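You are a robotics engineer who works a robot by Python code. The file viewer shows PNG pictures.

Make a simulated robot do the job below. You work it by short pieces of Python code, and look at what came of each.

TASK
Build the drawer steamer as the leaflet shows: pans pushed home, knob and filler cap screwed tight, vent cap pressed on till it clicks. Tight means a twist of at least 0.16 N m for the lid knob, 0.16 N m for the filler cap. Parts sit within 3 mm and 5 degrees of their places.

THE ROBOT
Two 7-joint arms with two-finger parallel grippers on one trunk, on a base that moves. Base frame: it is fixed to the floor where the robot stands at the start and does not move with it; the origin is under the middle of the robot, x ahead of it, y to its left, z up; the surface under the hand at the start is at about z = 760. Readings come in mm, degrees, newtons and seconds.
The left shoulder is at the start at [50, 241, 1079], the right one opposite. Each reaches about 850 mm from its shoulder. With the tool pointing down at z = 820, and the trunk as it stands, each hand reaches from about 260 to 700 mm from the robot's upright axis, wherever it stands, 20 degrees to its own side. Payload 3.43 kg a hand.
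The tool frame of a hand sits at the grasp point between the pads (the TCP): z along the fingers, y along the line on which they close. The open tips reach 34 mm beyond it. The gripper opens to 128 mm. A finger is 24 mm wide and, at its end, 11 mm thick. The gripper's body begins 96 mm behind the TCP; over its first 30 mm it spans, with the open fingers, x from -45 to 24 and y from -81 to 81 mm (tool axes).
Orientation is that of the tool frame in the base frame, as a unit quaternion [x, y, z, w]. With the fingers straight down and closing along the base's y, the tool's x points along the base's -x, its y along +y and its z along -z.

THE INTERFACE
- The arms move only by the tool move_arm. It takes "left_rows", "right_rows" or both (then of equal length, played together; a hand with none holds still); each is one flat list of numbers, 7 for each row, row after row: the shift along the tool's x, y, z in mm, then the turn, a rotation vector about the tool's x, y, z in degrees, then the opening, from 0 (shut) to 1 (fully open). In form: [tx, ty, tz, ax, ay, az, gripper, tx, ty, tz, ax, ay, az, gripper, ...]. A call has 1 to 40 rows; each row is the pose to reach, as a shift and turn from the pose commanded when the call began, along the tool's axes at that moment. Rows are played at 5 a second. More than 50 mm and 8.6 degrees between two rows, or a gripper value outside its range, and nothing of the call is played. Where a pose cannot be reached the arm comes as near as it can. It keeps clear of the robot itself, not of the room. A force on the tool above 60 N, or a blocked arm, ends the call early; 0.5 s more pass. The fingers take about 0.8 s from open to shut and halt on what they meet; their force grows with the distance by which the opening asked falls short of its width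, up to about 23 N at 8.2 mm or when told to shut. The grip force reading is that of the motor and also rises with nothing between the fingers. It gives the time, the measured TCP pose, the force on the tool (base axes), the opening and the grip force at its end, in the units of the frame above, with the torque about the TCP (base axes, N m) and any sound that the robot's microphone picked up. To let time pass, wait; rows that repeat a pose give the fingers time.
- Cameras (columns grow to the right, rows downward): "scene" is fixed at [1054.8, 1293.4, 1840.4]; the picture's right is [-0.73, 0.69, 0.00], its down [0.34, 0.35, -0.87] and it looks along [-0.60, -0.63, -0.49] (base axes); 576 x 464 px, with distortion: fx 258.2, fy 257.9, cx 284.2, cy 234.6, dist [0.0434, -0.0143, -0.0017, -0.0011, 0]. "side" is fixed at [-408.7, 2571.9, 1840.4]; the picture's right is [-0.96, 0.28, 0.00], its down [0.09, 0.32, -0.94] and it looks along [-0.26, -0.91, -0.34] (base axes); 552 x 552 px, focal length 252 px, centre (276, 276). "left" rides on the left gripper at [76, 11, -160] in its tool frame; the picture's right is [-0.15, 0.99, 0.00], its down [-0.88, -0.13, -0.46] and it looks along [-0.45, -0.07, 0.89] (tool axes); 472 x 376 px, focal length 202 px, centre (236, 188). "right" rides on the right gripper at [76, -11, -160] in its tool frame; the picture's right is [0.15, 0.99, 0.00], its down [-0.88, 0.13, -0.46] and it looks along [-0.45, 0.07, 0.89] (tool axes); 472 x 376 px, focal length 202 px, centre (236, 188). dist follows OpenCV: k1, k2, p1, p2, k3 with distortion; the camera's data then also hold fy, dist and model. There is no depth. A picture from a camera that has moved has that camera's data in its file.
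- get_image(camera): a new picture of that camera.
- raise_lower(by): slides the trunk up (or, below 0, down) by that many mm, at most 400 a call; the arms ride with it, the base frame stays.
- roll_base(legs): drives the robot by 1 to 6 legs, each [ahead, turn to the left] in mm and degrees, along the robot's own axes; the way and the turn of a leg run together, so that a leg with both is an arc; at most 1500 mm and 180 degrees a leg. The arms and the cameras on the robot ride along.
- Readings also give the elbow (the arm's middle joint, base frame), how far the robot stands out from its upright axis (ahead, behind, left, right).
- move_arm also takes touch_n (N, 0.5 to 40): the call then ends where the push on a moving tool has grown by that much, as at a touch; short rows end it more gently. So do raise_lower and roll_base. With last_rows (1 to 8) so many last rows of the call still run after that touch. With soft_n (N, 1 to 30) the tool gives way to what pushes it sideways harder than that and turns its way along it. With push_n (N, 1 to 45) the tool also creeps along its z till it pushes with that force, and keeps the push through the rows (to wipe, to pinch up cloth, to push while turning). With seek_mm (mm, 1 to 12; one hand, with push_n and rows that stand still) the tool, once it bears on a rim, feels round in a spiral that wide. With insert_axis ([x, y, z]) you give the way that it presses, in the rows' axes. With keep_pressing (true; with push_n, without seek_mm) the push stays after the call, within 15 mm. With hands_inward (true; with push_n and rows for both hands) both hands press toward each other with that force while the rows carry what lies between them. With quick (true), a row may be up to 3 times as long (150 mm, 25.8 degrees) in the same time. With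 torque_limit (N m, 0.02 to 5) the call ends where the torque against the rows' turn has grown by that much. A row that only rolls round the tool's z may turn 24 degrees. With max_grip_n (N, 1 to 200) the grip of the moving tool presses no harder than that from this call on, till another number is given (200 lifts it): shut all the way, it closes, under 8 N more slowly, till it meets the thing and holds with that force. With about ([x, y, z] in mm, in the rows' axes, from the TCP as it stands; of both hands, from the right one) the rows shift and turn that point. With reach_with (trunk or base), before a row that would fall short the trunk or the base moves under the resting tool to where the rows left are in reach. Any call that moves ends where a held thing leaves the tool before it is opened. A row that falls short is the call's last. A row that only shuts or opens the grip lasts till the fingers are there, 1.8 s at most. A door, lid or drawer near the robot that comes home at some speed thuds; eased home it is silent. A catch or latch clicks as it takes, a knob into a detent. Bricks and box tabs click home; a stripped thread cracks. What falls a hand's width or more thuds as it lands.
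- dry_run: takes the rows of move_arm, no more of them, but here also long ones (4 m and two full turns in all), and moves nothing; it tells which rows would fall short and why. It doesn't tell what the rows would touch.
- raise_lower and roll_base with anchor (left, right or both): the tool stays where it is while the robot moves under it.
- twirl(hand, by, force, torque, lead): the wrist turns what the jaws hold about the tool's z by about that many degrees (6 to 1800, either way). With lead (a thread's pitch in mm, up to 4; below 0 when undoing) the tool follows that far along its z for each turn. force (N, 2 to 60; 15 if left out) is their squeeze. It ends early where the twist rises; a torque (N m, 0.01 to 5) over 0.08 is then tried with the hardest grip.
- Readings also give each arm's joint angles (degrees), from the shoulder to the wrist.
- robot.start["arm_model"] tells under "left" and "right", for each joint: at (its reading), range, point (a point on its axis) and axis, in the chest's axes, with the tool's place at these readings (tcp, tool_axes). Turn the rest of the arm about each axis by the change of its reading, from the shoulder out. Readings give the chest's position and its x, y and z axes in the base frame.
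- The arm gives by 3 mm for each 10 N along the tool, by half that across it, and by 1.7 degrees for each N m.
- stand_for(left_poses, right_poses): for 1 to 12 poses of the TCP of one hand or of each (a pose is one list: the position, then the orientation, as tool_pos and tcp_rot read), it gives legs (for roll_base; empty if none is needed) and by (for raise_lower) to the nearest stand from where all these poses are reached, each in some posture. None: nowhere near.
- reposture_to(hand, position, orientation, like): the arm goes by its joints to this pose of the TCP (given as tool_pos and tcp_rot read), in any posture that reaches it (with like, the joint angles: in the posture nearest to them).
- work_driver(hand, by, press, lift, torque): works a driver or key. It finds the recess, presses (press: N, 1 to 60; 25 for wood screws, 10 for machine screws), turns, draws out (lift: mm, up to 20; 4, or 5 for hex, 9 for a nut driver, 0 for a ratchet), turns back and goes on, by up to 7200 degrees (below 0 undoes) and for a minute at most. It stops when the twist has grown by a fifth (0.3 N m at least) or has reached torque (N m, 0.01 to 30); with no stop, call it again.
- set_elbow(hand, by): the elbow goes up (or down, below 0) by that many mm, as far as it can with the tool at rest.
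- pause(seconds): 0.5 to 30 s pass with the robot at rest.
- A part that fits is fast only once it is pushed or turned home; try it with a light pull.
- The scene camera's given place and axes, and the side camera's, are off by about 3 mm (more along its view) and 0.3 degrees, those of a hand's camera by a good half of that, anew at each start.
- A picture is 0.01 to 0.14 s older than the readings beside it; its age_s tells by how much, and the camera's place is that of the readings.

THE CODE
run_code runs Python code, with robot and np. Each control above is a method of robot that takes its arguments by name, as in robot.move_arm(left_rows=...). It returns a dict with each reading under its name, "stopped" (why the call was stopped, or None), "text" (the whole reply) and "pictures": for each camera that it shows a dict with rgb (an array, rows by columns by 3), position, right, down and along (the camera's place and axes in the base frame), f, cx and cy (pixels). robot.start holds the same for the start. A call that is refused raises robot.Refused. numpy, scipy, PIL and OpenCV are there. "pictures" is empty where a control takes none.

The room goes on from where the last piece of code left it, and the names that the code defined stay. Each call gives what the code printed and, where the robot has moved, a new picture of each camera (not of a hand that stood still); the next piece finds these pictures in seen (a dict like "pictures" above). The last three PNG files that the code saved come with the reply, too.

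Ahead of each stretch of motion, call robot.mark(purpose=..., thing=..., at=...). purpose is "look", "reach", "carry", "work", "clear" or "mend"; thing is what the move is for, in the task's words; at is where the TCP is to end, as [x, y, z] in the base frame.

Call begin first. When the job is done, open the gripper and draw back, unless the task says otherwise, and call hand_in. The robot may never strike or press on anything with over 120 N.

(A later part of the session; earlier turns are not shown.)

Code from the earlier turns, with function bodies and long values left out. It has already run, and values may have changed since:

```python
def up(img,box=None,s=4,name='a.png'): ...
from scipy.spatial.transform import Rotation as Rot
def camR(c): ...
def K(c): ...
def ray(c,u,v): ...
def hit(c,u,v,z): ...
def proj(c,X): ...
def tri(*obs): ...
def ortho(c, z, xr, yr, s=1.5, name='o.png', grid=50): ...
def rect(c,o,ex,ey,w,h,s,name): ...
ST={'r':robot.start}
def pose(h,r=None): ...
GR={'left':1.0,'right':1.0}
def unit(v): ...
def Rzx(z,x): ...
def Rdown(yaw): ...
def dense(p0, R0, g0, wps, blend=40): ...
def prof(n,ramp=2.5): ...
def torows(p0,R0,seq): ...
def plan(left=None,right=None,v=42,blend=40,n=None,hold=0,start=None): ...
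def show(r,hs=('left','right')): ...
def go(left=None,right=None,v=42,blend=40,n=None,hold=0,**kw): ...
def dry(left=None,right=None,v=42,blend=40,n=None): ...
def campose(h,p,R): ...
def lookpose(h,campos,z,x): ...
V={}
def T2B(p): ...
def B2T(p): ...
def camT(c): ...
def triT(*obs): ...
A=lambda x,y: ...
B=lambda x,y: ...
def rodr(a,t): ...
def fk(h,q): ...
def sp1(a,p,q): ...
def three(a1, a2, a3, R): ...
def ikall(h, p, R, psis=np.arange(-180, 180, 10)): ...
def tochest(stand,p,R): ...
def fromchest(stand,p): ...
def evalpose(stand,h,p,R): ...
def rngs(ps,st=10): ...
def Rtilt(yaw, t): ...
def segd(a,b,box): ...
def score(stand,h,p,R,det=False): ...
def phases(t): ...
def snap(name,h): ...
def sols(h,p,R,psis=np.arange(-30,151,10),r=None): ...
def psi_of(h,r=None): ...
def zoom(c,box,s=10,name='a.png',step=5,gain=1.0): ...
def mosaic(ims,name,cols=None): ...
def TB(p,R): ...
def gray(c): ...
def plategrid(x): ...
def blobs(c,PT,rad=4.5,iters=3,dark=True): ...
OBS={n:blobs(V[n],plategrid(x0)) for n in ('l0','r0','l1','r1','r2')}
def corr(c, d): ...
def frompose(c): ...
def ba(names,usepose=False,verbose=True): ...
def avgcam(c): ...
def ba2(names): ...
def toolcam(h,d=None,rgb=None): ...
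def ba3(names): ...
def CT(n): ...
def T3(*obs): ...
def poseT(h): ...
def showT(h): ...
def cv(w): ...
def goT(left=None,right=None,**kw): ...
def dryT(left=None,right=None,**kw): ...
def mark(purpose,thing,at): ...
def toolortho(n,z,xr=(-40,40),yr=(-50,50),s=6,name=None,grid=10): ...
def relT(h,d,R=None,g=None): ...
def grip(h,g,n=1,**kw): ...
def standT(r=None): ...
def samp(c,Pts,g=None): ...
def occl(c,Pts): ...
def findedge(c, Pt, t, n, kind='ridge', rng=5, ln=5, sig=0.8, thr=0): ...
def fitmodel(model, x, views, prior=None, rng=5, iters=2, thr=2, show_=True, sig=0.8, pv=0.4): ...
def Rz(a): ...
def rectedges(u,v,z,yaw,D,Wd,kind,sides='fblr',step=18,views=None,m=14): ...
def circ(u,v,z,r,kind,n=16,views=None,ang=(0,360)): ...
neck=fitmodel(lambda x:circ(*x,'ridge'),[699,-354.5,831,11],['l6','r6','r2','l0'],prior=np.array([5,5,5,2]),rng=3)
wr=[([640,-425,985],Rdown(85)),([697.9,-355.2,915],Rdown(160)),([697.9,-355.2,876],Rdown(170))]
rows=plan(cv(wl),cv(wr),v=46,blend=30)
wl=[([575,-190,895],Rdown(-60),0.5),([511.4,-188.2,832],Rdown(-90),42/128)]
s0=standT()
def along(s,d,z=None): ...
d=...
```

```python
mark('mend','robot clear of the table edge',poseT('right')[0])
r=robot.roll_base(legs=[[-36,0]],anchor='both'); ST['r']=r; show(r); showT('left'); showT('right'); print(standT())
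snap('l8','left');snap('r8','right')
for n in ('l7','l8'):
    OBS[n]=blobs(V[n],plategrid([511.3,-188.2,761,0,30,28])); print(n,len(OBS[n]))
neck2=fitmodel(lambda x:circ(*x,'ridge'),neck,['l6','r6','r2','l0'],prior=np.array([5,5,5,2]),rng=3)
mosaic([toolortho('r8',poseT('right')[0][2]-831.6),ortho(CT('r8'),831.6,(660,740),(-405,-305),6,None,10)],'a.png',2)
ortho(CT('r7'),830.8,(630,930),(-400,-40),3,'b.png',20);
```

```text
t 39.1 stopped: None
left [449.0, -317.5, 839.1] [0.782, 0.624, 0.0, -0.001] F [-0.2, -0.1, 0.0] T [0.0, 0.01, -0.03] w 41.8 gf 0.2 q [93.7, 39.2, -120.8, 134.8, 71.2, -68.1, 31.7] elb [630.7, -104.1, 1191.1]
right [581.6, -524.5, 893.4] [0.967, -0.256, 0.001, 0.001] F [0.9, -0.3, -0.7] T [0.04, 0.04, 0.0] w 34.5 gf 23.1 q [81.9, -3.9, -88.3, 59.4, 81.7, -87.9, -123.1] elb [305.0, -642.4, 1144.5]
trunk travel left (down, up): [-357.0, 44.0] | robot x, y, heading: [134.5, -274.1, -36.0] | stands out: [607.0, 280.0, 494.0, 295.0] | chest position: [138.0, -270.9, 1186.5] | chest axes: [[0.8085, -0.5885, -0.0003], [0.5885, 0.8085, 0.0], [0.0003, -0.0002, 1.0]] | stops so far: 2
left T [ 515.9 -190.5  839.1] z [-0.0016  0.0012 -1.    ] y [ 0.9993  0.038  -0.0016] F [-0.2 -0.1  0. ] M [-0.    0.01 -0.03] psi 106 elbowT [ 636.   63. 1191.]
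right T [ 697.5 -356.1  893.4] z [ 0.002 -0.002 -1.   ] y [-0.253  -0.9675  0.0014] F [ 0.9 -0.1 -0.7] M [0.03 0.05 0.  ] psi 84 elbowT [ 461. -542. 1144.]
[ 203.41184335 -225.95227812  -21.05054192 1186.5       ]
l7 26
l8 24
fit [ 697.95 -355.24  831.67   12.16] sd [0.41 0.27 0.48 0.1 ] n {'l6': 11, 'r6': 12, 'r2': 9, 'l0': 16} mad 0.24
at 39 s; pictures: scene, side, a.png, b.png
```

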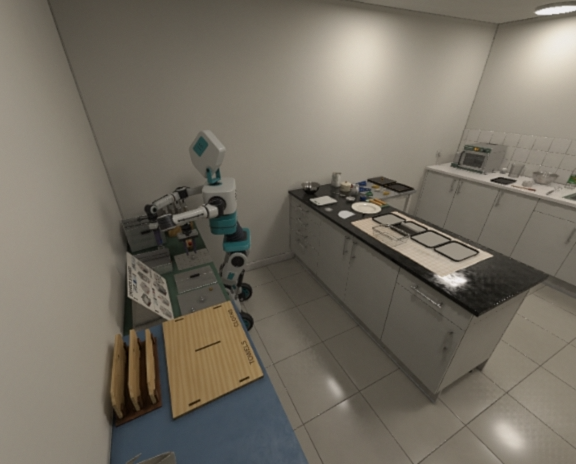

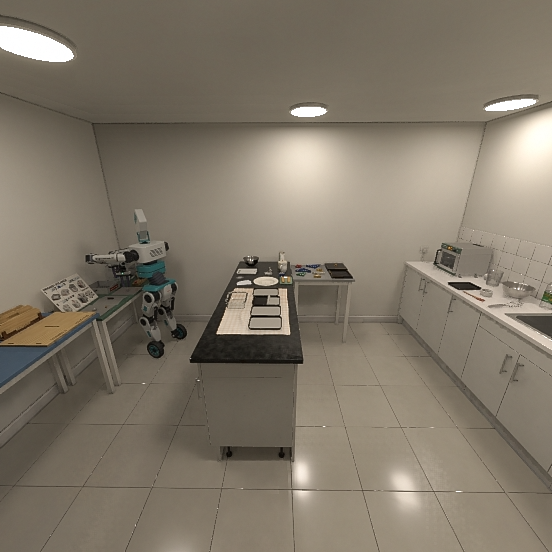

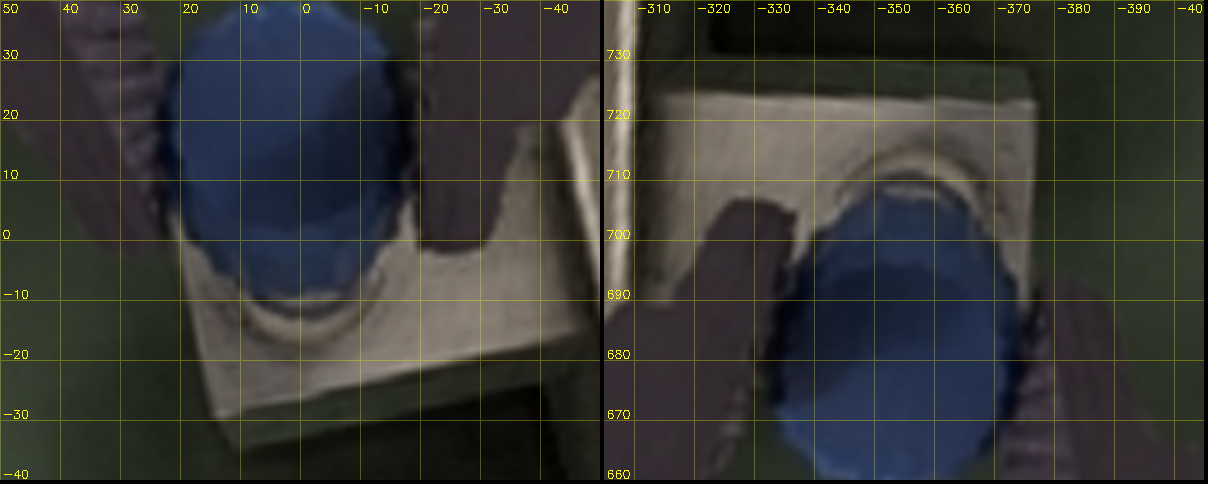

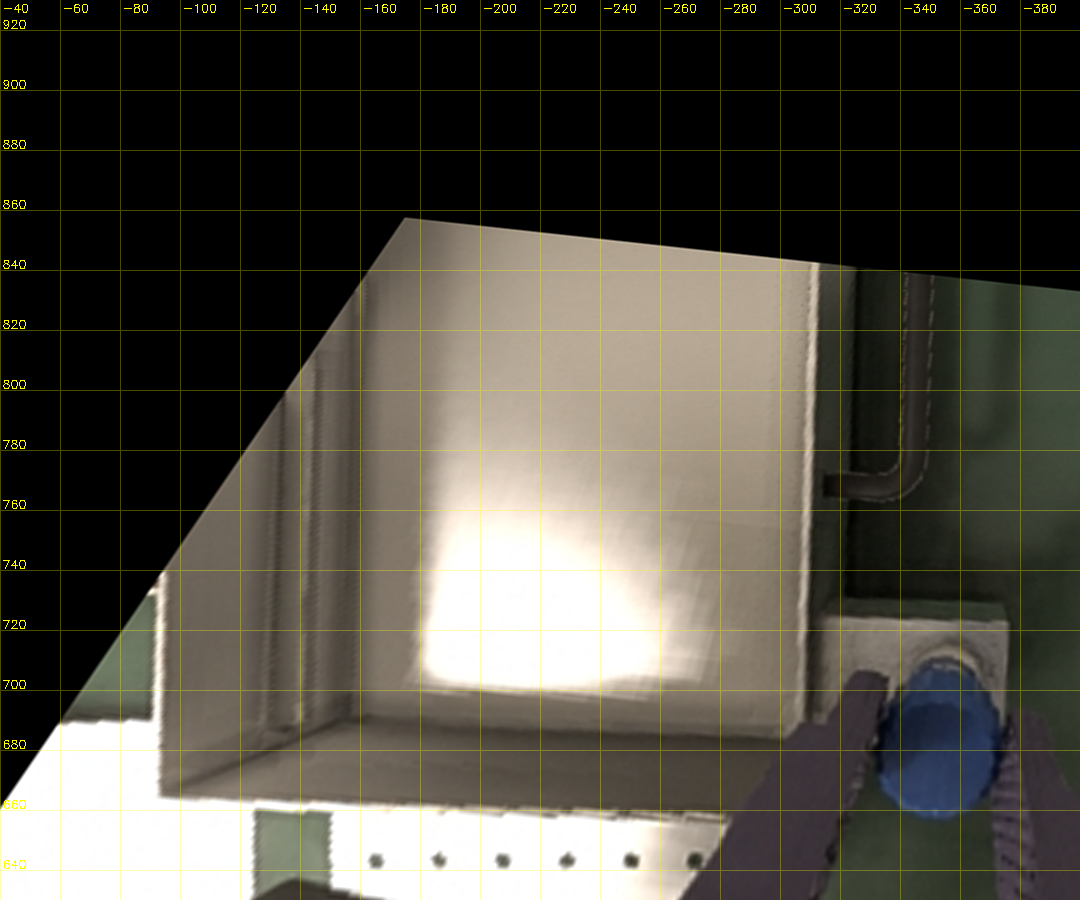

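```python
def line(h,d,step,g=None,hold=0,**kw):
    # straight relative move, d in table axes, constant small steps
    p,R=poseT(h); d=np.array(d,float); n=max(1,int(np.ceil(np.linalg.norm(d)/step))); dl=R.inv().apply(d); g=GR[h] if g is None else g
    rows=[]
    for k in list(range(1,n+1))+[n]*hold: rows+=[float(x) for x in dl*k/n]+[0,0,0,g]
    r=robot.move_arm(**{h+'_rows':rows},**kw); ST['r']=r; GR[h]=g; show(r,[h]); showT(h); return r
mark('carry','filler cap',[697.9,-355.2,856])
p,R=poseT('right'); d=R.inv().apply([0,0,-1.]); rows=[]
for s in (4,9,14,19,23,26,28,30,32,34,36,38,40,42): rows+=list(d*s)+[0,0,0,0.]
r=robot.move_arm(right_rows=[float(x) for x in rows],touch_n=3); ST['r']=r; show(r,['right']); showT('right')
c=snap('r9','right'); mosaic([toolortho('r9',34),zoom(c,(190,120,290,220),6,None)],'a.png')
```

```text
t 41.7 stopped: stopped in row 11 (right hand): the force on the tool changed by as much as was asked; the commanded pose now lies on the row's line, as far along as the tool got
right [581.2, -522.5, 861.6] [0.966, -0.257, 0.001, 0.001] F [0.3, 0.0, 0.5] T [0.06, 0.01, -0.03] w 34.5 gf 23.5 q [78.7, -4.6, -89.6, 57.5, 79.7, -85.1, -123.9] elb [306.8, -640.0, 1127.3]
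right joints allow a turn about the tool's z of: [300.0, -40.0] | trunk travel left (down, up): [-357.0, 44.0] | robot x, y, heading: [134.4, -274.0, -36.0] | stands out: [607.0, 280.0, 494.0, 296.0] | chest position: [137.7, -270.7, 1186.5] | chest axes: [[0.8085, -0.5885, 0.0], [0.5885, 0.8085, 0.0], [0.0, 0.0, 1.0]] | stops so far: 2 | stopped in row 11 (right hand): the force on the tool changed by as much as was asked; the commanded pose now lies on the row's line, as far along as the tool got
right T [ 696.6 -354.3  861.6] z [ 0.002 -0.002 -1.   ] y [-0.2554 -0.9668  0.0014] F [0.3 0.1 0.5] M [ 0.06  0.03 -0.03] psi 84 elbowT [ 462. -539. 1127.]
at 42 s; pictures: scene, right, side, a.png
```

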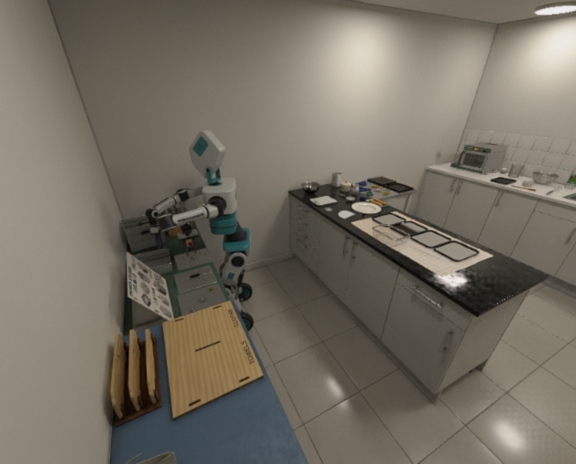

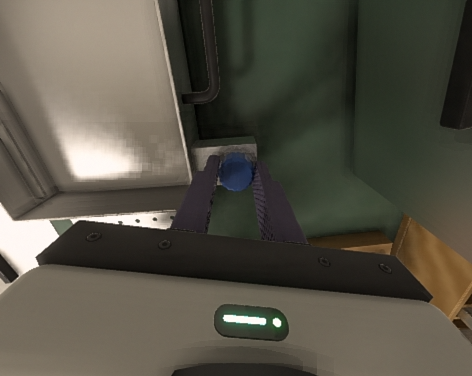

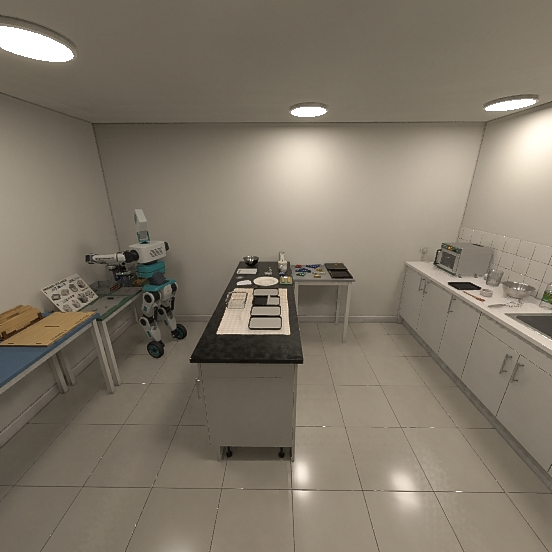

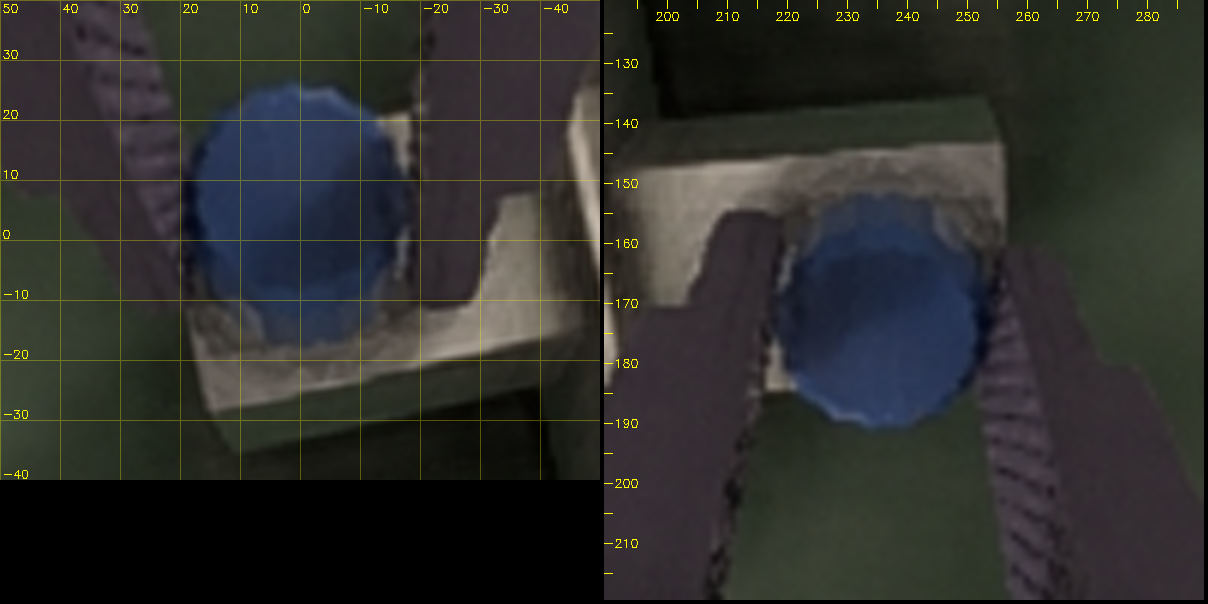

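```python
def turn(h,angs,**kw):
    rows=[]
    for a in angs: rows+=[0,0,0,0,0,float(a),GR[h]]
    r=robot.move_arm(**{h+'_rows':rows},**kw); ST['r']=r; show(r,[h]); showT(h); return r
mark('work','filler cap',[697.9,-355.2,857])
angs=[0,0]+list(np.cumsum([5,10]+[14]*14+[9,5]))
r=turn('right',angs,push_n=5,torque_limit=0.12)
c=snap('r10','right'); up(c['rgb'],(0,0,472,280),3.2,'a.png')
```

```text
t 46.0 stopped: None
right [581.5, -522.9, 859.7] [0.603, 0.797, 0.0, 0.003] F [0.9, -1.1, 4.7] T [0.02, 0.09, 0.03] w 34.5 gf 22.8 q [65.8, -7.2, -66.6, 57.4, 55.1, -97.1, 95.5] elb [295.7, -615.7, 1067.4]
right joints allow a turn about the tool's z of: [80.0, -270.0] | trunk travel left (down, up): [-357.0, 44.0] | robot x, y, heading: [134.4, -274.0, -36.1] | stands out: [567.0, 280.0, 494.0, 298.0] | chest position: [137.4, -270.9, 1185.9] | chest axes: [[0.8085, -0.5885, 0.0003], [0.5885, 0.8085, 0.0001], [-0.0003, 0.0001, 1.0]] | stops so far: 2
right T [ 697.  -354.6  859.7] z [ 0.0056 -0.0023 -1.    ] y [0.8591 0.5117 0.0036] F [ 1.2 -0.8  4.7] M [-0.    0.09  0.03] psi 56 elbowT [ 445. -518. 1067.]
at 46 s; pictures: scene, right, side, a.png
```

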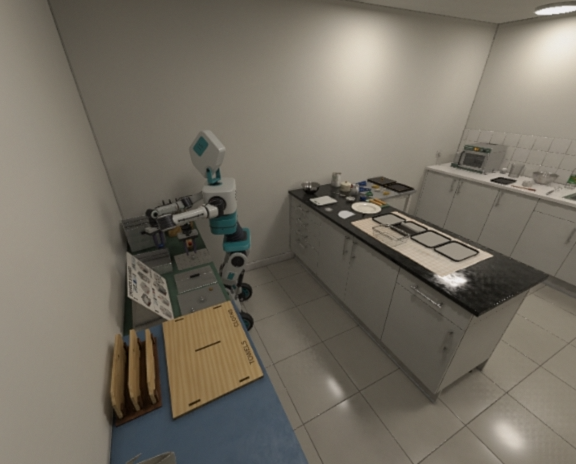

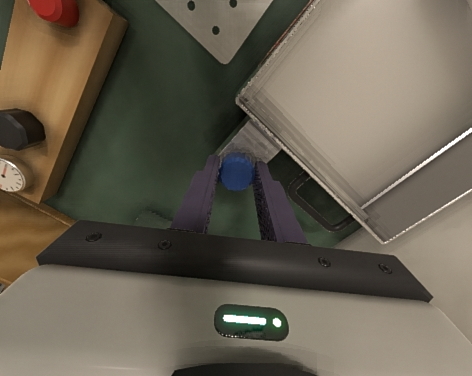

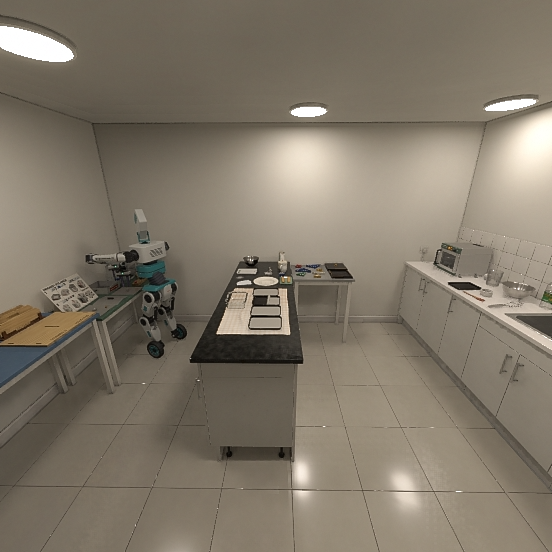

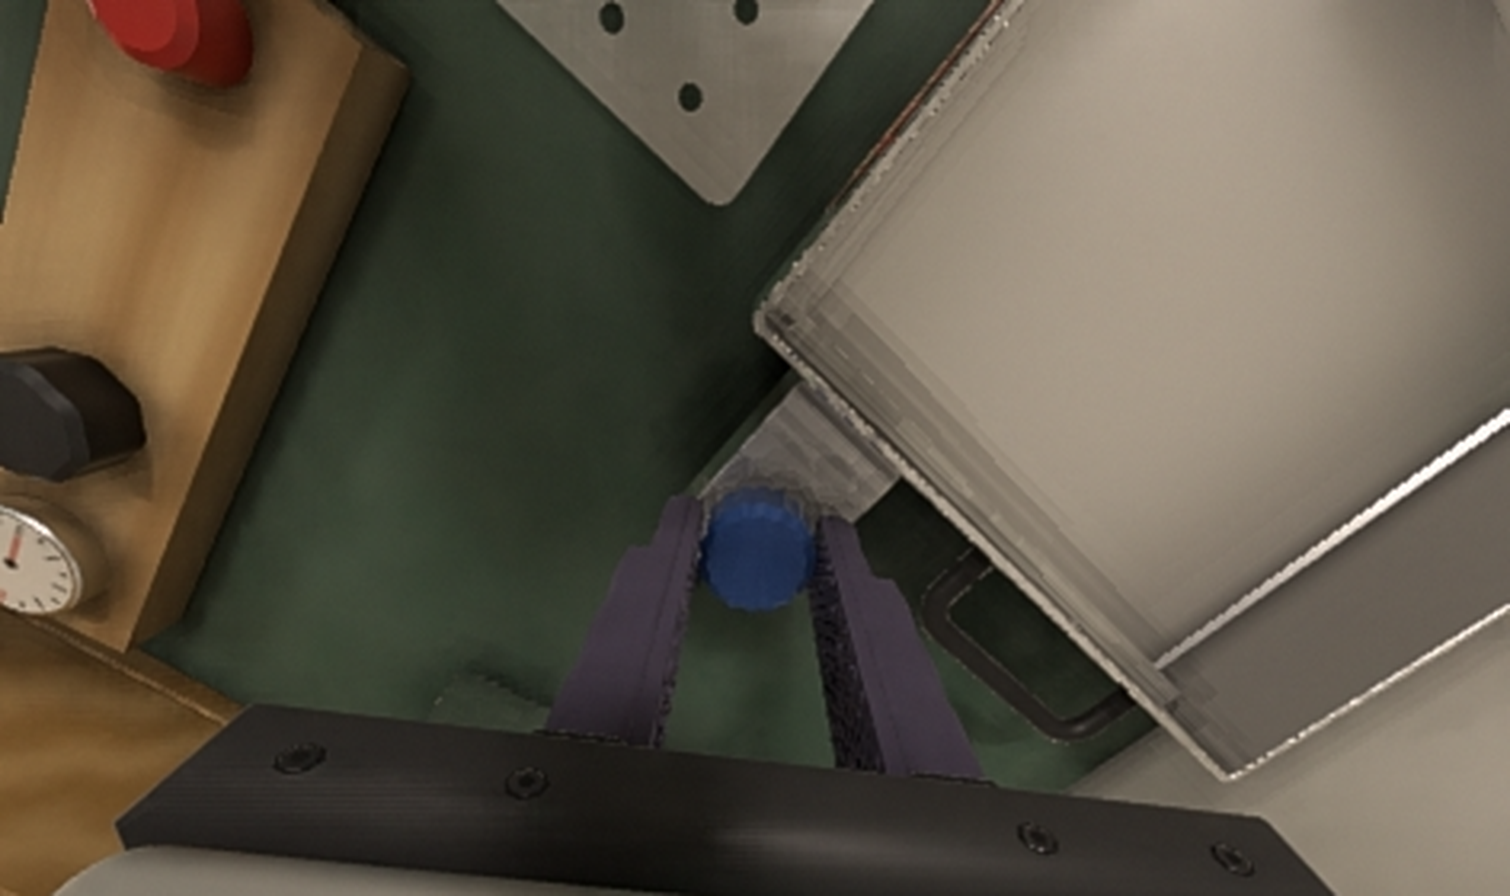

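```python
r=robot.twirl(hand='right',by=900,force=15,torque=0.24,lead=3); ST['r']=r; show(r,['right']); showT('right'); GR['right']=r['right_gripper_width']/128
c=snap('r11','right'); up(c['rgb'],(0,0,472,280),3.2,'a.png')
```

```text
t 91.7 stopped: the twist at the wrist rose to the torque asked for
right [581.8, -524.0, 854.8] [-0.286, 0.958, -0.001, 0.004] F [-0.4, 0.4, 0.6] T [0.0, 0.01, 0.01] w 54.0 gf 0.1 q [66.7, -6.4, -69.1, 57.7, 57.7, -95.4, -11.3] elb [296.6, -622.3, 1068.8]
trunk travel left (down, up): [-358.0, 43.0] | robot x, y, heading: [134.4, -274.0, -36.0] | stands out: [577.0, 280.0, 494.0, 297.0] | chest position: [137.7, -271.0, 1186.2] | chest axes: [[0.8085, -0.5885, 0.0], [0.5885, 0.8085, 0.0], [0.0, 0.0, 1.0]] | stops so far: 2 | fingers rolled: 476.0 | strokes: 5 | stopped: the twist at the wrist rose to the torque asked for
right T [ 697.6 -355.6  854.8] z [ 0.0079  0.0025 -1.    ] y [-0.746   0.666  -0.0042] F [-0.5  0.3  0.6] M [-0.    0.01  0.01] psi 58 elbowT [ 448. -524. 1069.]
at 92 s; pictures: scene, right, side, a.png
```

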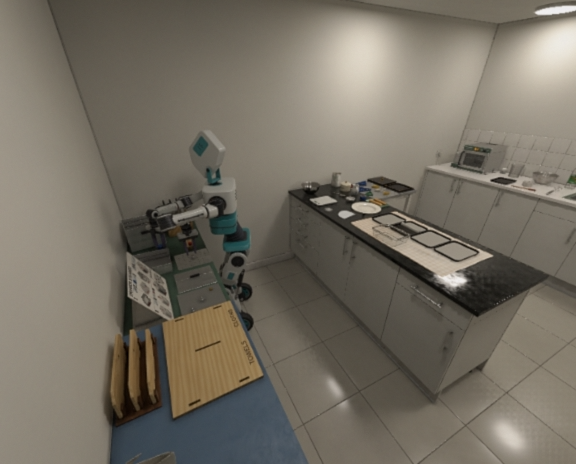

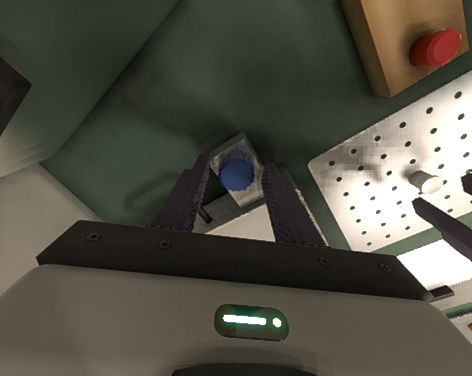

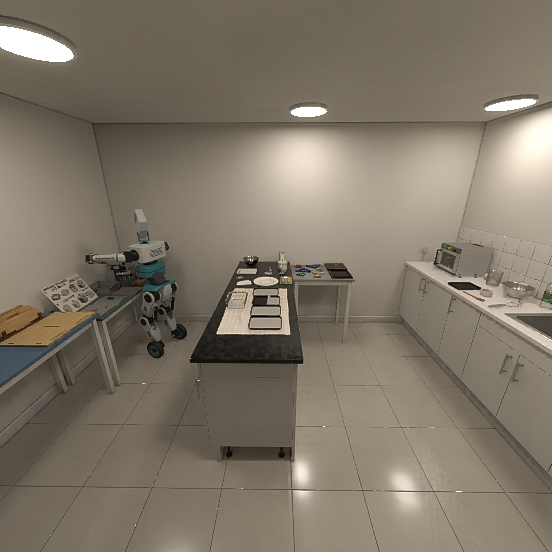

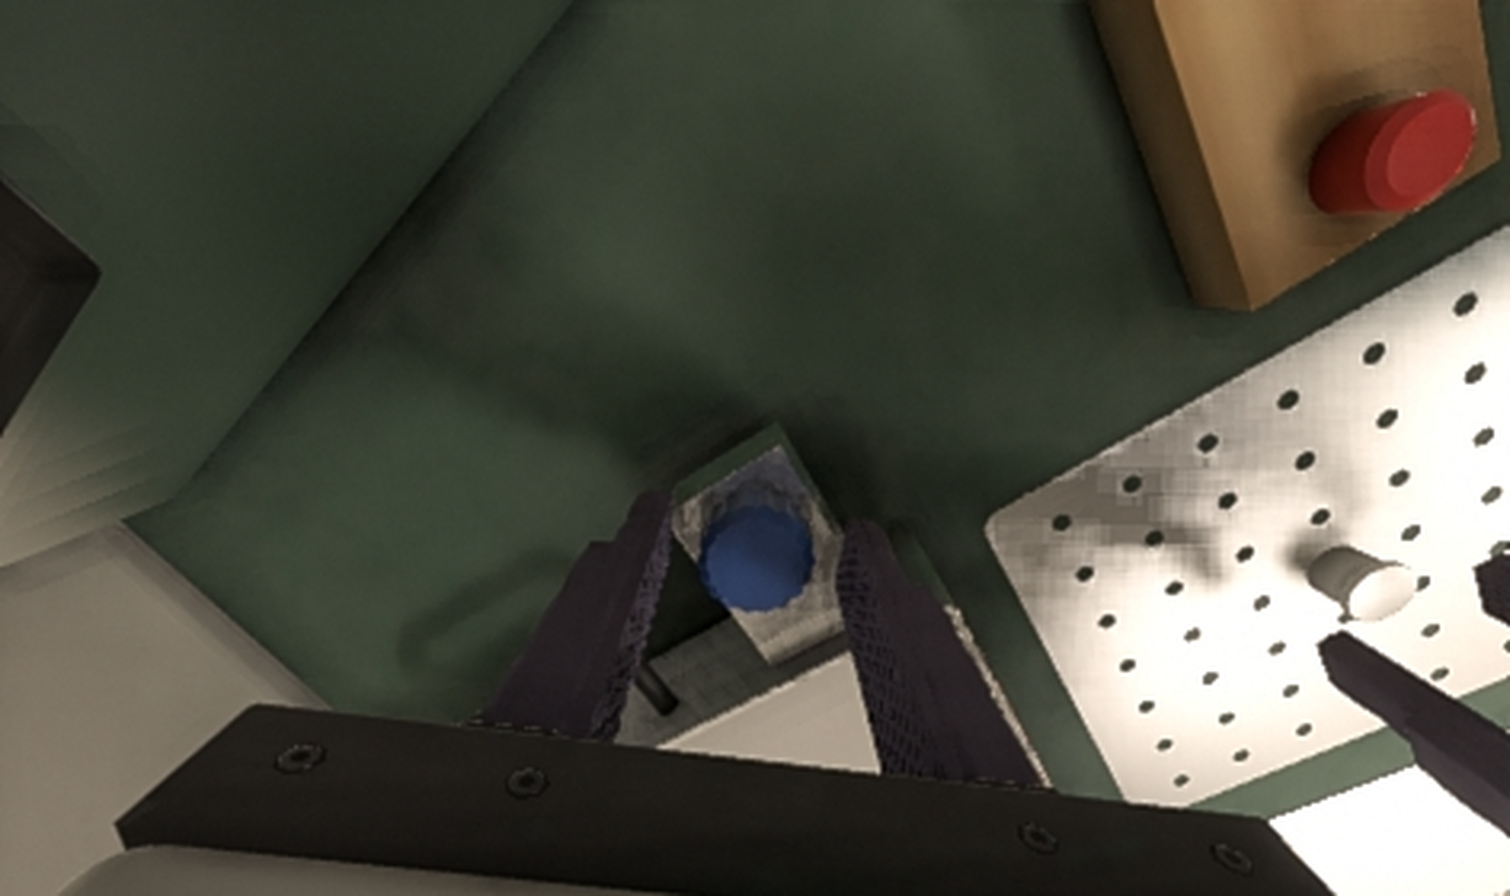

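```python
OBS['r11']=blobs(V['r11'],plategrid([511.3,-188.2,761,0,30,28])); print(len(OBS['r11']))
xa=ba3(list(OBS))
tank=fitmodel(lambda x:rectedges(*x,'ridge'),[781,-203.3,830.8,-1.84,244,213.3],['l6','r6','r5','r1','r2','l1','l0','r7','r8','r9','r10','l7'],prior=np.array([5,5,5,2,5,3]),rng=4)
t2=fitmodel(lambda x:rectedges(*x,'ridge'),tank,['r11'],prior=np.array([5,5,.1,2,.1,.1]),rng=4)
plate=fitmodel(lambda x:rectedges(*x,'down'),[511.4,-188.2,761,0,236,206],['l6','r6','r5','r1','r2','r0','l0','r3','r4','l7','r11'],prior=np.array([5,5,5,2,5,5]),rng=4)
knobP=fitmodel(lambda x:circ(*x,'valley'),[511.4,-188.2,783,13],['l7','l8','r6','r4','r11'],prior=np.array([1,1,5,2]),rng=3,thr=1)
mosaic([ortho(CT('r10'),830.8,(640,920),(-400,-150),3,None,20),ortho(CT('r11'),830.8,(640,920),(-400,-150),3,None,20)],'a.png')
```

```text
22
[[ 511.57 -188.15  760.81   -0.07   -0.      0.  ]
 [  -0.41   -1.02    3.23   -0.28   -0.1     0.15]
 [   0.3    -0.73   -0.33   -0.14   -0.04    0.06]
 [  11.56   64.76   33.33   -0.03   -0.     -0.  ]
 [  -0.42    0.11   -0.13    0.04    0.02   -0.03]
 [   0.81    0.09   -0.13    0.01    0.12    0.01]
 [   0.07   -0.18    0.09   -0.11   -0.11    0.2 ]
 [  -0.4    -0.     -0.09    0.06    0.04    0.01]
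 [   0.3    -0.48    0.62   -0.07   -0.06   -0.03]
 [  -0.26    0.11    0.47   -0.06   -0.04    0.01]
 [  -1.01   -0.16    0.18   -0.03   -0.08    0.04]
 [  -0.15    0.36   -0.24    0.05    0.05   -0.1 ]
 [  -0.2     0.08   -0.72    0.06   -0.     -0.06]
 [   0.87    0.24   -0.41   -0.04    0.05   -0.02]
 [   0.37   -0.09    0.47    0.01    0.02   -0.04]
 [  -0.17   -0.3     0.48   -0.02    0.04   -0.03]
 [   0.48    0.31   -0.56    0.02   -0.04    0.02]] 
sd [0.25 0.21 0.78 0.04 1.   1.   0.25 0.4  0.73 0.05 0.05 0.05 0.2  0.38 0.73 0.03 0.04 0.04 0.14 0.25 0.62 0.25 1.   1.  ] rms px 0.086 [ 0.  -0.3  0.1  0.5 -0.1  0.3  0.1 -0.3 -0.1  0.1  0.2 -1.  -0.1 -0.1 -0.3  0.7]
fit [ 779.89 -203.46  831.52   -2.05  242.    213.26] sd [0.46 0.19 0.27 0.06 0.75 0.2 ] n {'l6': 28, 'r6': 21, 'r5': 16, 'r1': 17, 'r2': 5, 'l1': 8, 'l0': 12, 'r7': 20, 'r8': 19, 'r9': 11, 'r10': 19, 'l7': 7} mad 0.19
fit [ 780.07 -203.72  831.52   -1.74  242.    213.26] sd [0.87 0.92 0.1  0.64 0.1  0.1 ] n {'r11': 6} mad 0.05
fit [ 511.64 -188.11  760.71   -0.11  236.72  206.74] sd [0.14 0.15 0.26 0.03 0.16 0.14] n {'l6': 26, 'r6': 43, 'r5': 44, 'r1': 40, 'r2': 34, 'r0': 39, 'l0': 33, 'r3': 22, 'r4': 18, 'l7': 32, 'r11': 24} mad 0.09
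fit [ 511.51 -187.89  784.67   13.64] sd [0.23 0.27 0.37 0.08] n {'l7': 15, 'l8': 15, 'r6': 14, 'r4': 16, 'r11': 14} mad 0.33
at 92 s; pictures: a.png
```

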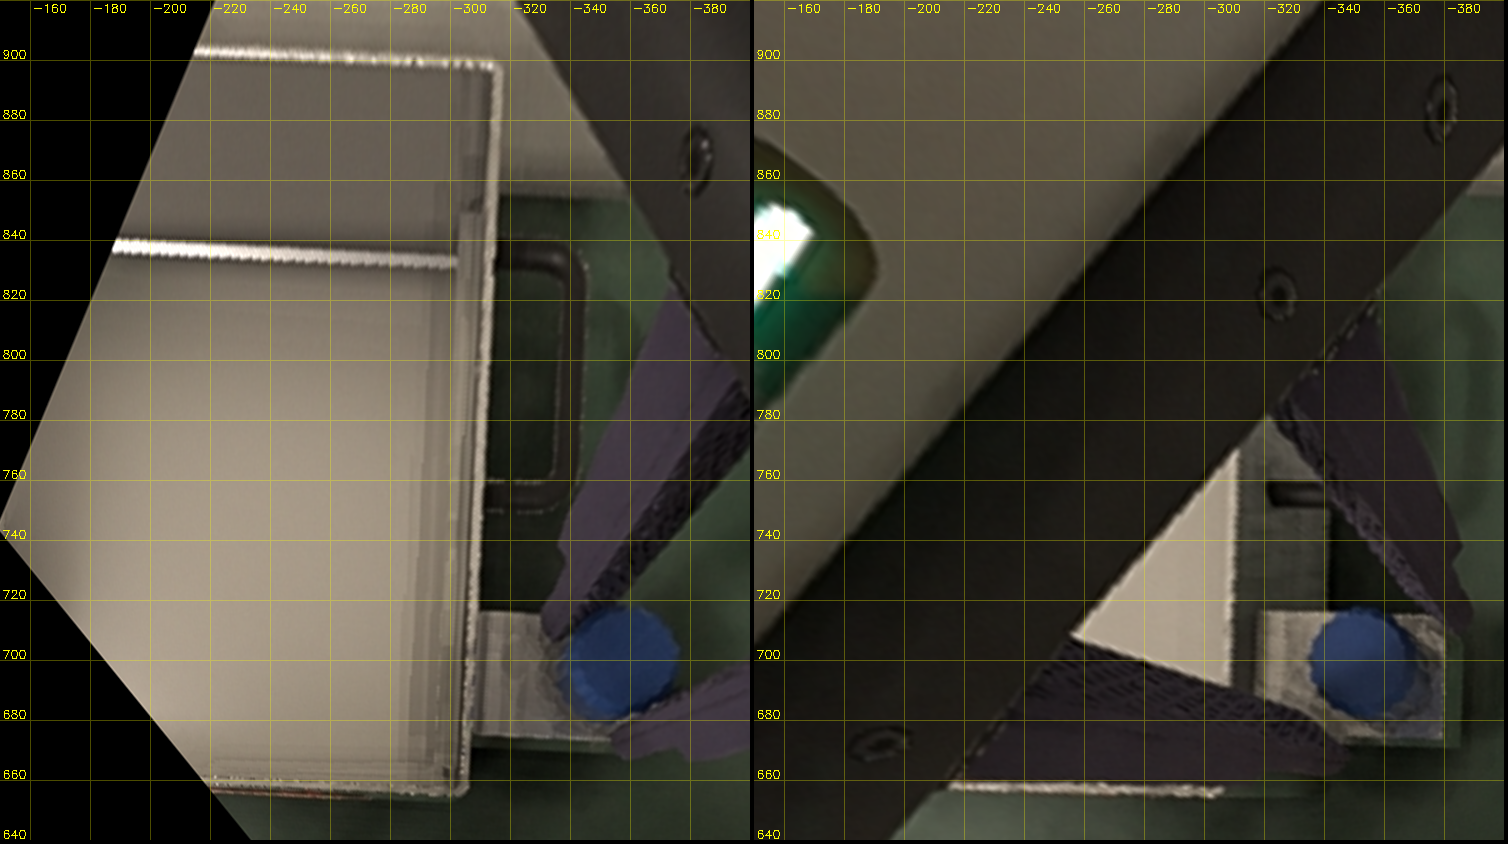

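```python
def Z(n,x,y,s=3.2,x0=0,y0=0): return (n,x0+(x+.5)/s-.5,y0+(y+.5)/s-.5)
a=T3(Z('r6',713,692),Z('l6',101,597)); print(a)
print(hit(CT('r6'),*Z('r6',238,697)[1:],a[0][2]))
print('bottom',T3(Z('l6',345,478),Z('l0',290,155,8,0,170),Z('r2',558,572)), T3(Z('r11',173,497),Z('l0',530,622,8,0,170)))
mosaic([zoom(V['r6'],(60,160,240,240),8,None),zoom(V['l6'],(0,140,180,260),8,None)],'a.png',1)
ortho(CT('l6'),a[0][2],(620,920),(-760,-460),3,'b.png',20);
```

```text
(array([ 650.3, -508.1,  951.2]), [[-0.1, 0.2], [0.1, -0.3]])
[ 676.00481153 -720.94542762  951.2       ]
bottom (array([ 652.6, -511.3,  764.6]), [[-0.2, -0.1], [0.3, -0.1], [-0.2, 0.3]]) (array([ 893.9, -480.4,  768.3]), [[-0.2, 0.2], [0.0, -0.1]])
at 92 s; pictures: a.png, b.png
```

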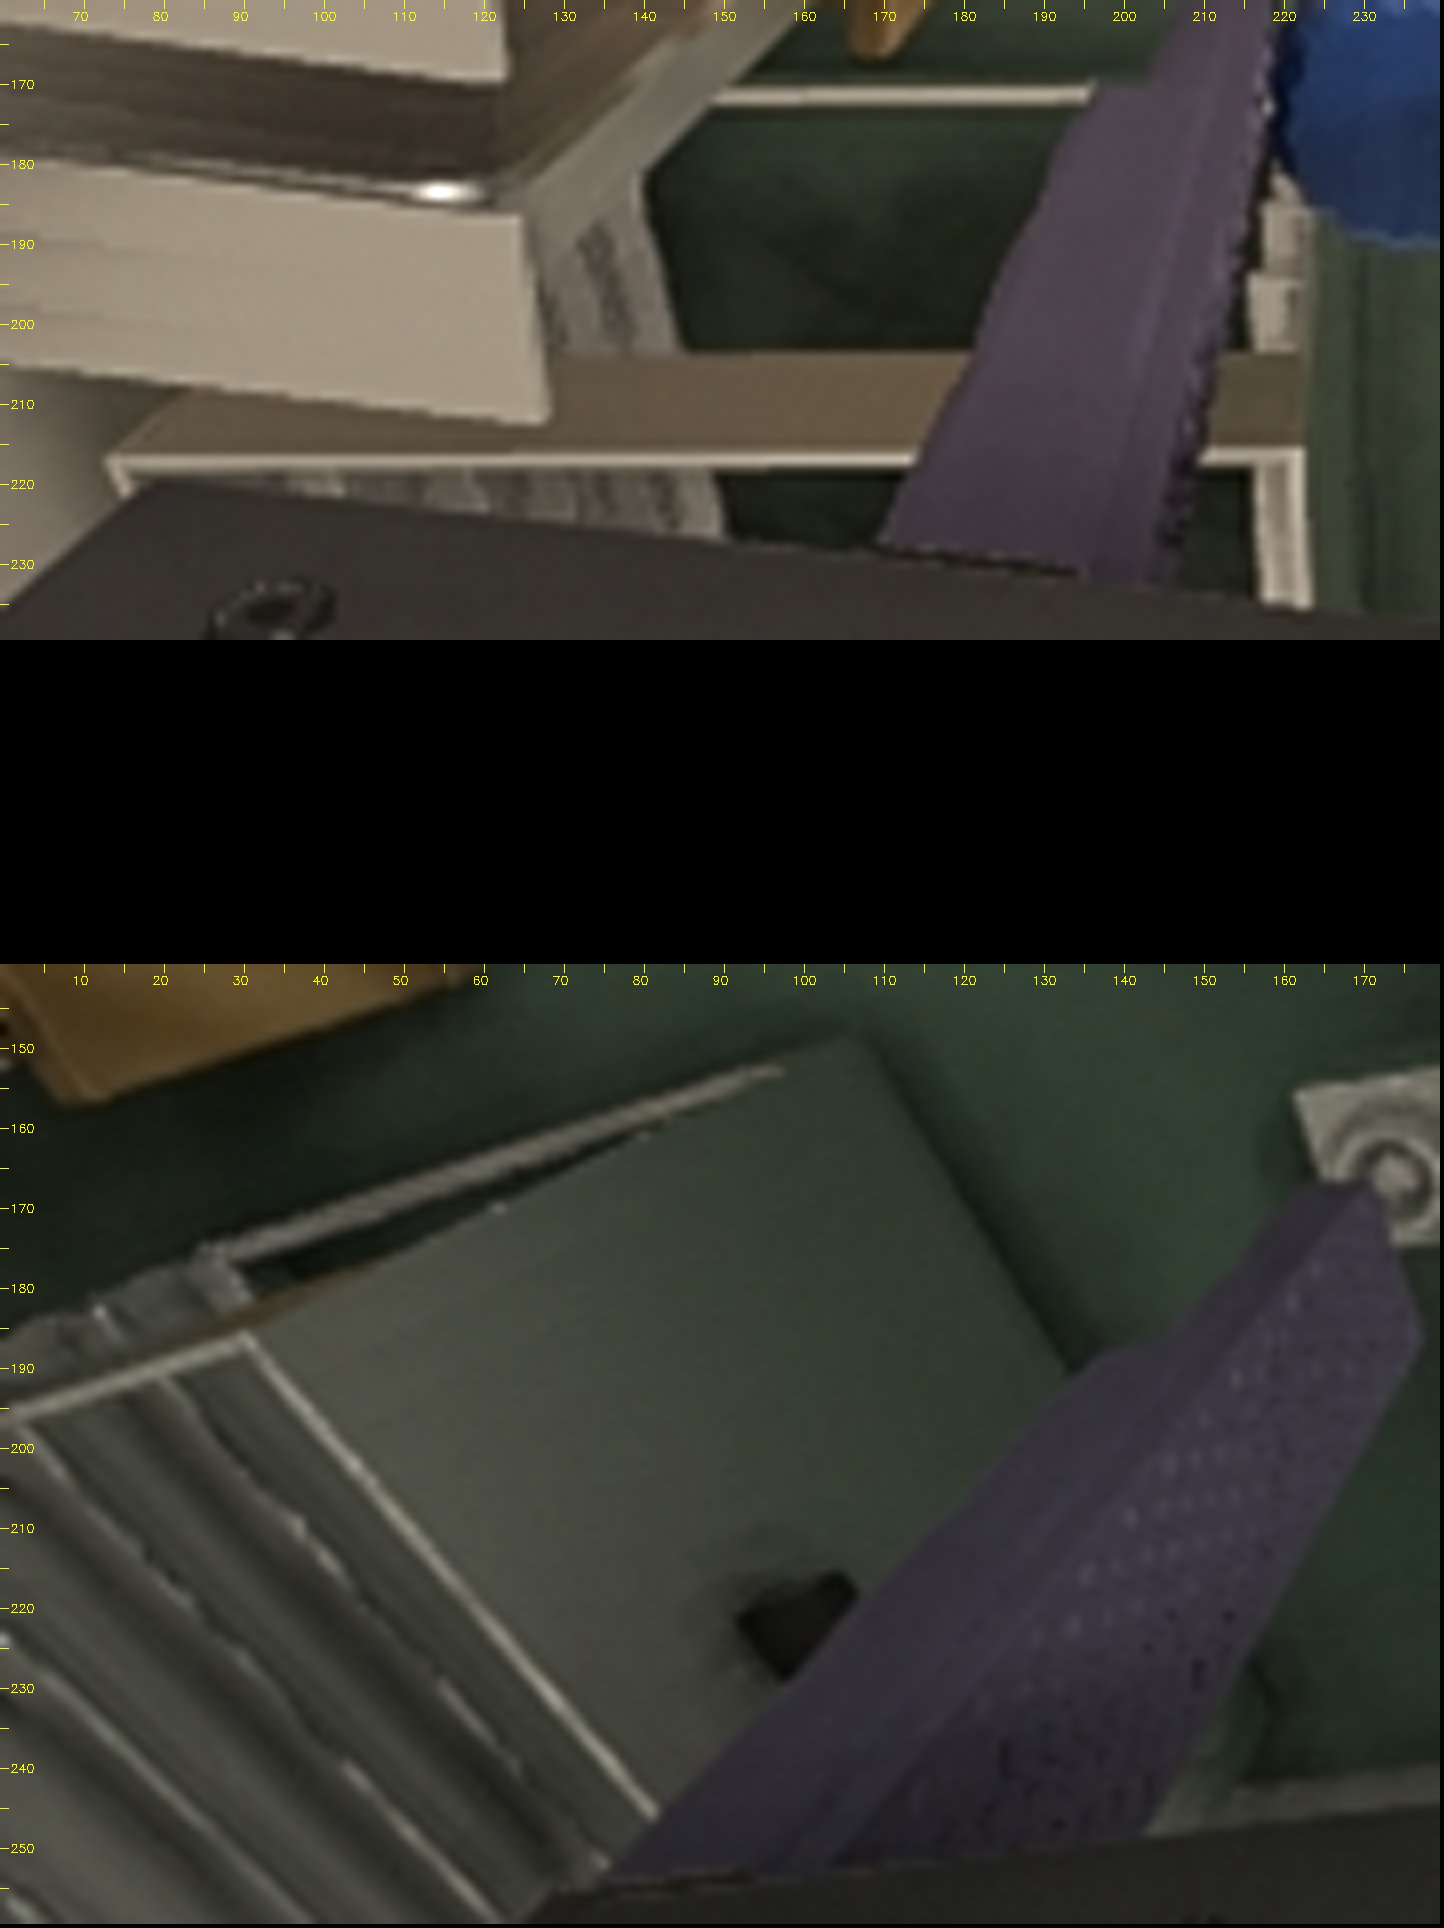

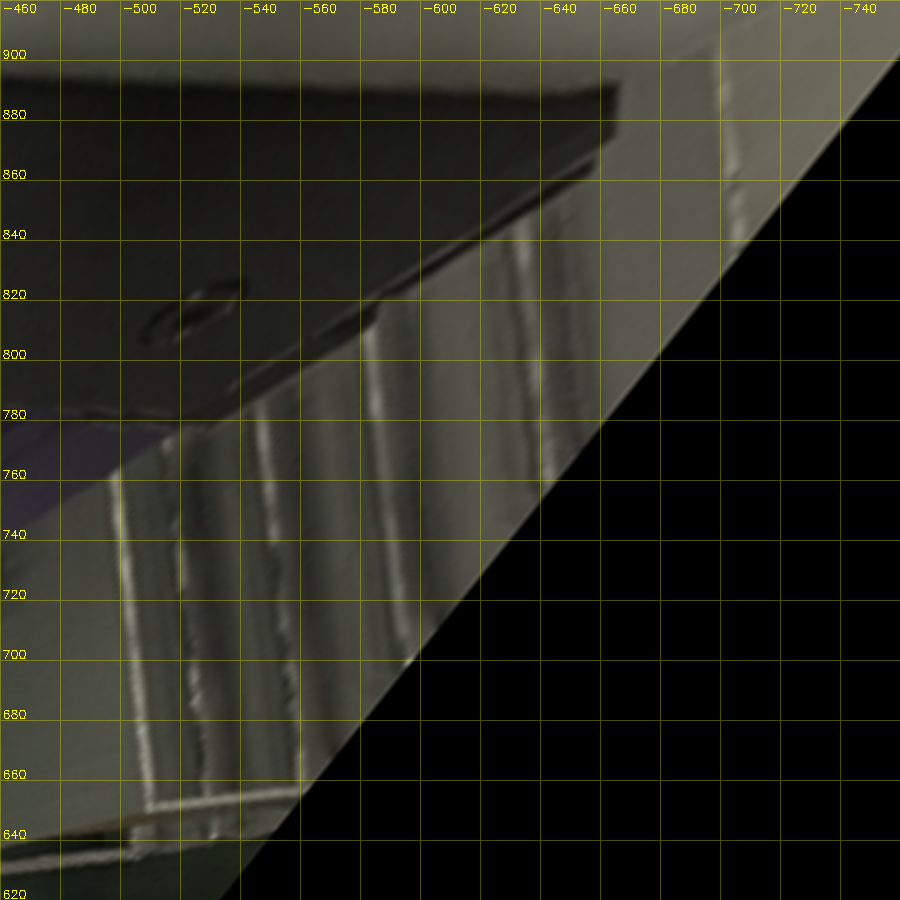

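```python
def Rtop(yaw,t): return Rtilt(yaw,t)*Rot.from_euler('z',180,degrees=True)
print('wall',hit(CT('l6'),*Z('l6',600,768)[1:],760),hit(CT('l6'),*Z('l6',1040,712)[1:],760),hit(CT('r11'),*Z('r11',230,620)[1:],760))
pr,Rr=poseT('right')
wr=[(pr+[0,0,70],None),([715,-420,1020],Rot.from_euler('y',-12,degrees=True)*Rdown(115),0.35),([765,-640,1045],Rtop(6.5,28),36/128)]
wl=[([511.6,-188.1,826],Rdown(-90)),([511.6,-188.1,799],None)]
print(score(standT(),'right',*wr[-1][:2],det=True))
d=dryT(left=wl,right=wr,v=44,blend=35)
if 'every row' in d['text']:
    mark('reach','perforated plate',[511.6,-188.1,799])
    r=goT(left=wl,right=wr,v=44,blend=35)
    snap('l12','left');snap('r12','right')
    up(V['r12']['rgb'],(0,0,472,280),3.2,'a.png')
    mosaic([toolortho('l12',poseT('left')[0][2]-784)],'b.png')
```

```text
wall [ 937.26245199 -416.60679308  760.        ] [946.03280301 -37.48830203 760.        ] [ 932.12011957 -433.24896166  760.        ]
(np.float64(25.30191885605056), (60, [79.0, 28.0, -56.0, 68.0, -114.0, 85.0, 5.0], 529, 236, 94))
every row is in reach
t 97.4 stopped: None
left [445.8, -312.0, 797.3] [0.793, 0.61, 0.0, -0.001] F [0.0, 0.0, 0.0] T [0.0, -0.01, -0.02] w 41.8 gf 0.1 q [87.5, 37.5, -124.0, 131.5, 63.3, -65.6, 31.6] elb [630.9, -112.4, 1165.4]
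right [573.6, -816.8, 1044.3] [0.968, -0.072, 0.24, 0.017] F [-0.4, -0.7, -0.5] T [0.04, 0.0, 0.0] w 51.6 gf 0.1 q [87.5, 31.1, -72.1, 67.5, 77.9, -76.7, -172.6] elb [173.2, -773.6, 1182.9]
left joints allow a turn about the tool's z of: [210.0, -150.0] | right joints allow a turn about the tool's z of: [350.0, 0.0] | trunk travel left (down, up): [-358.0, 43.0] | robot x, y, heading: [134.4, -274.0, -36.0] | stands out: [713.0, 280.0, 487.0, 455.0] | chest position: [136.8, -271.4, 1187.9] | chest axes: [[0.8085, -0.5885, 0.0], [0.5885, 0.8085, 0.0], [0.0, 0.0, 1.0]] | stops so far: 2
left T [ 511.4 -186.   797.3] z [-0.0016  0.0012 -1.    ] y [ 1.      0.0024 -0.0016] F [0. 0. 0.] M [ 0.   -0.01 -0.02] psi 106 elbowT [ 638.   55. 1165.]
right T [ 765.5 -640.5 1044.3] z [ 0.4639  0.0544 -0.8842] y [ 0.1135 -0.9935 -0.0016] F [-0.2 -0.8 -0.5] M [0.04 0.01 0.  ] psi 142 elbowT [ 368. -702. 1183.]
at 98 s; pictures: scene, right, left, side, a.png, b.png
```

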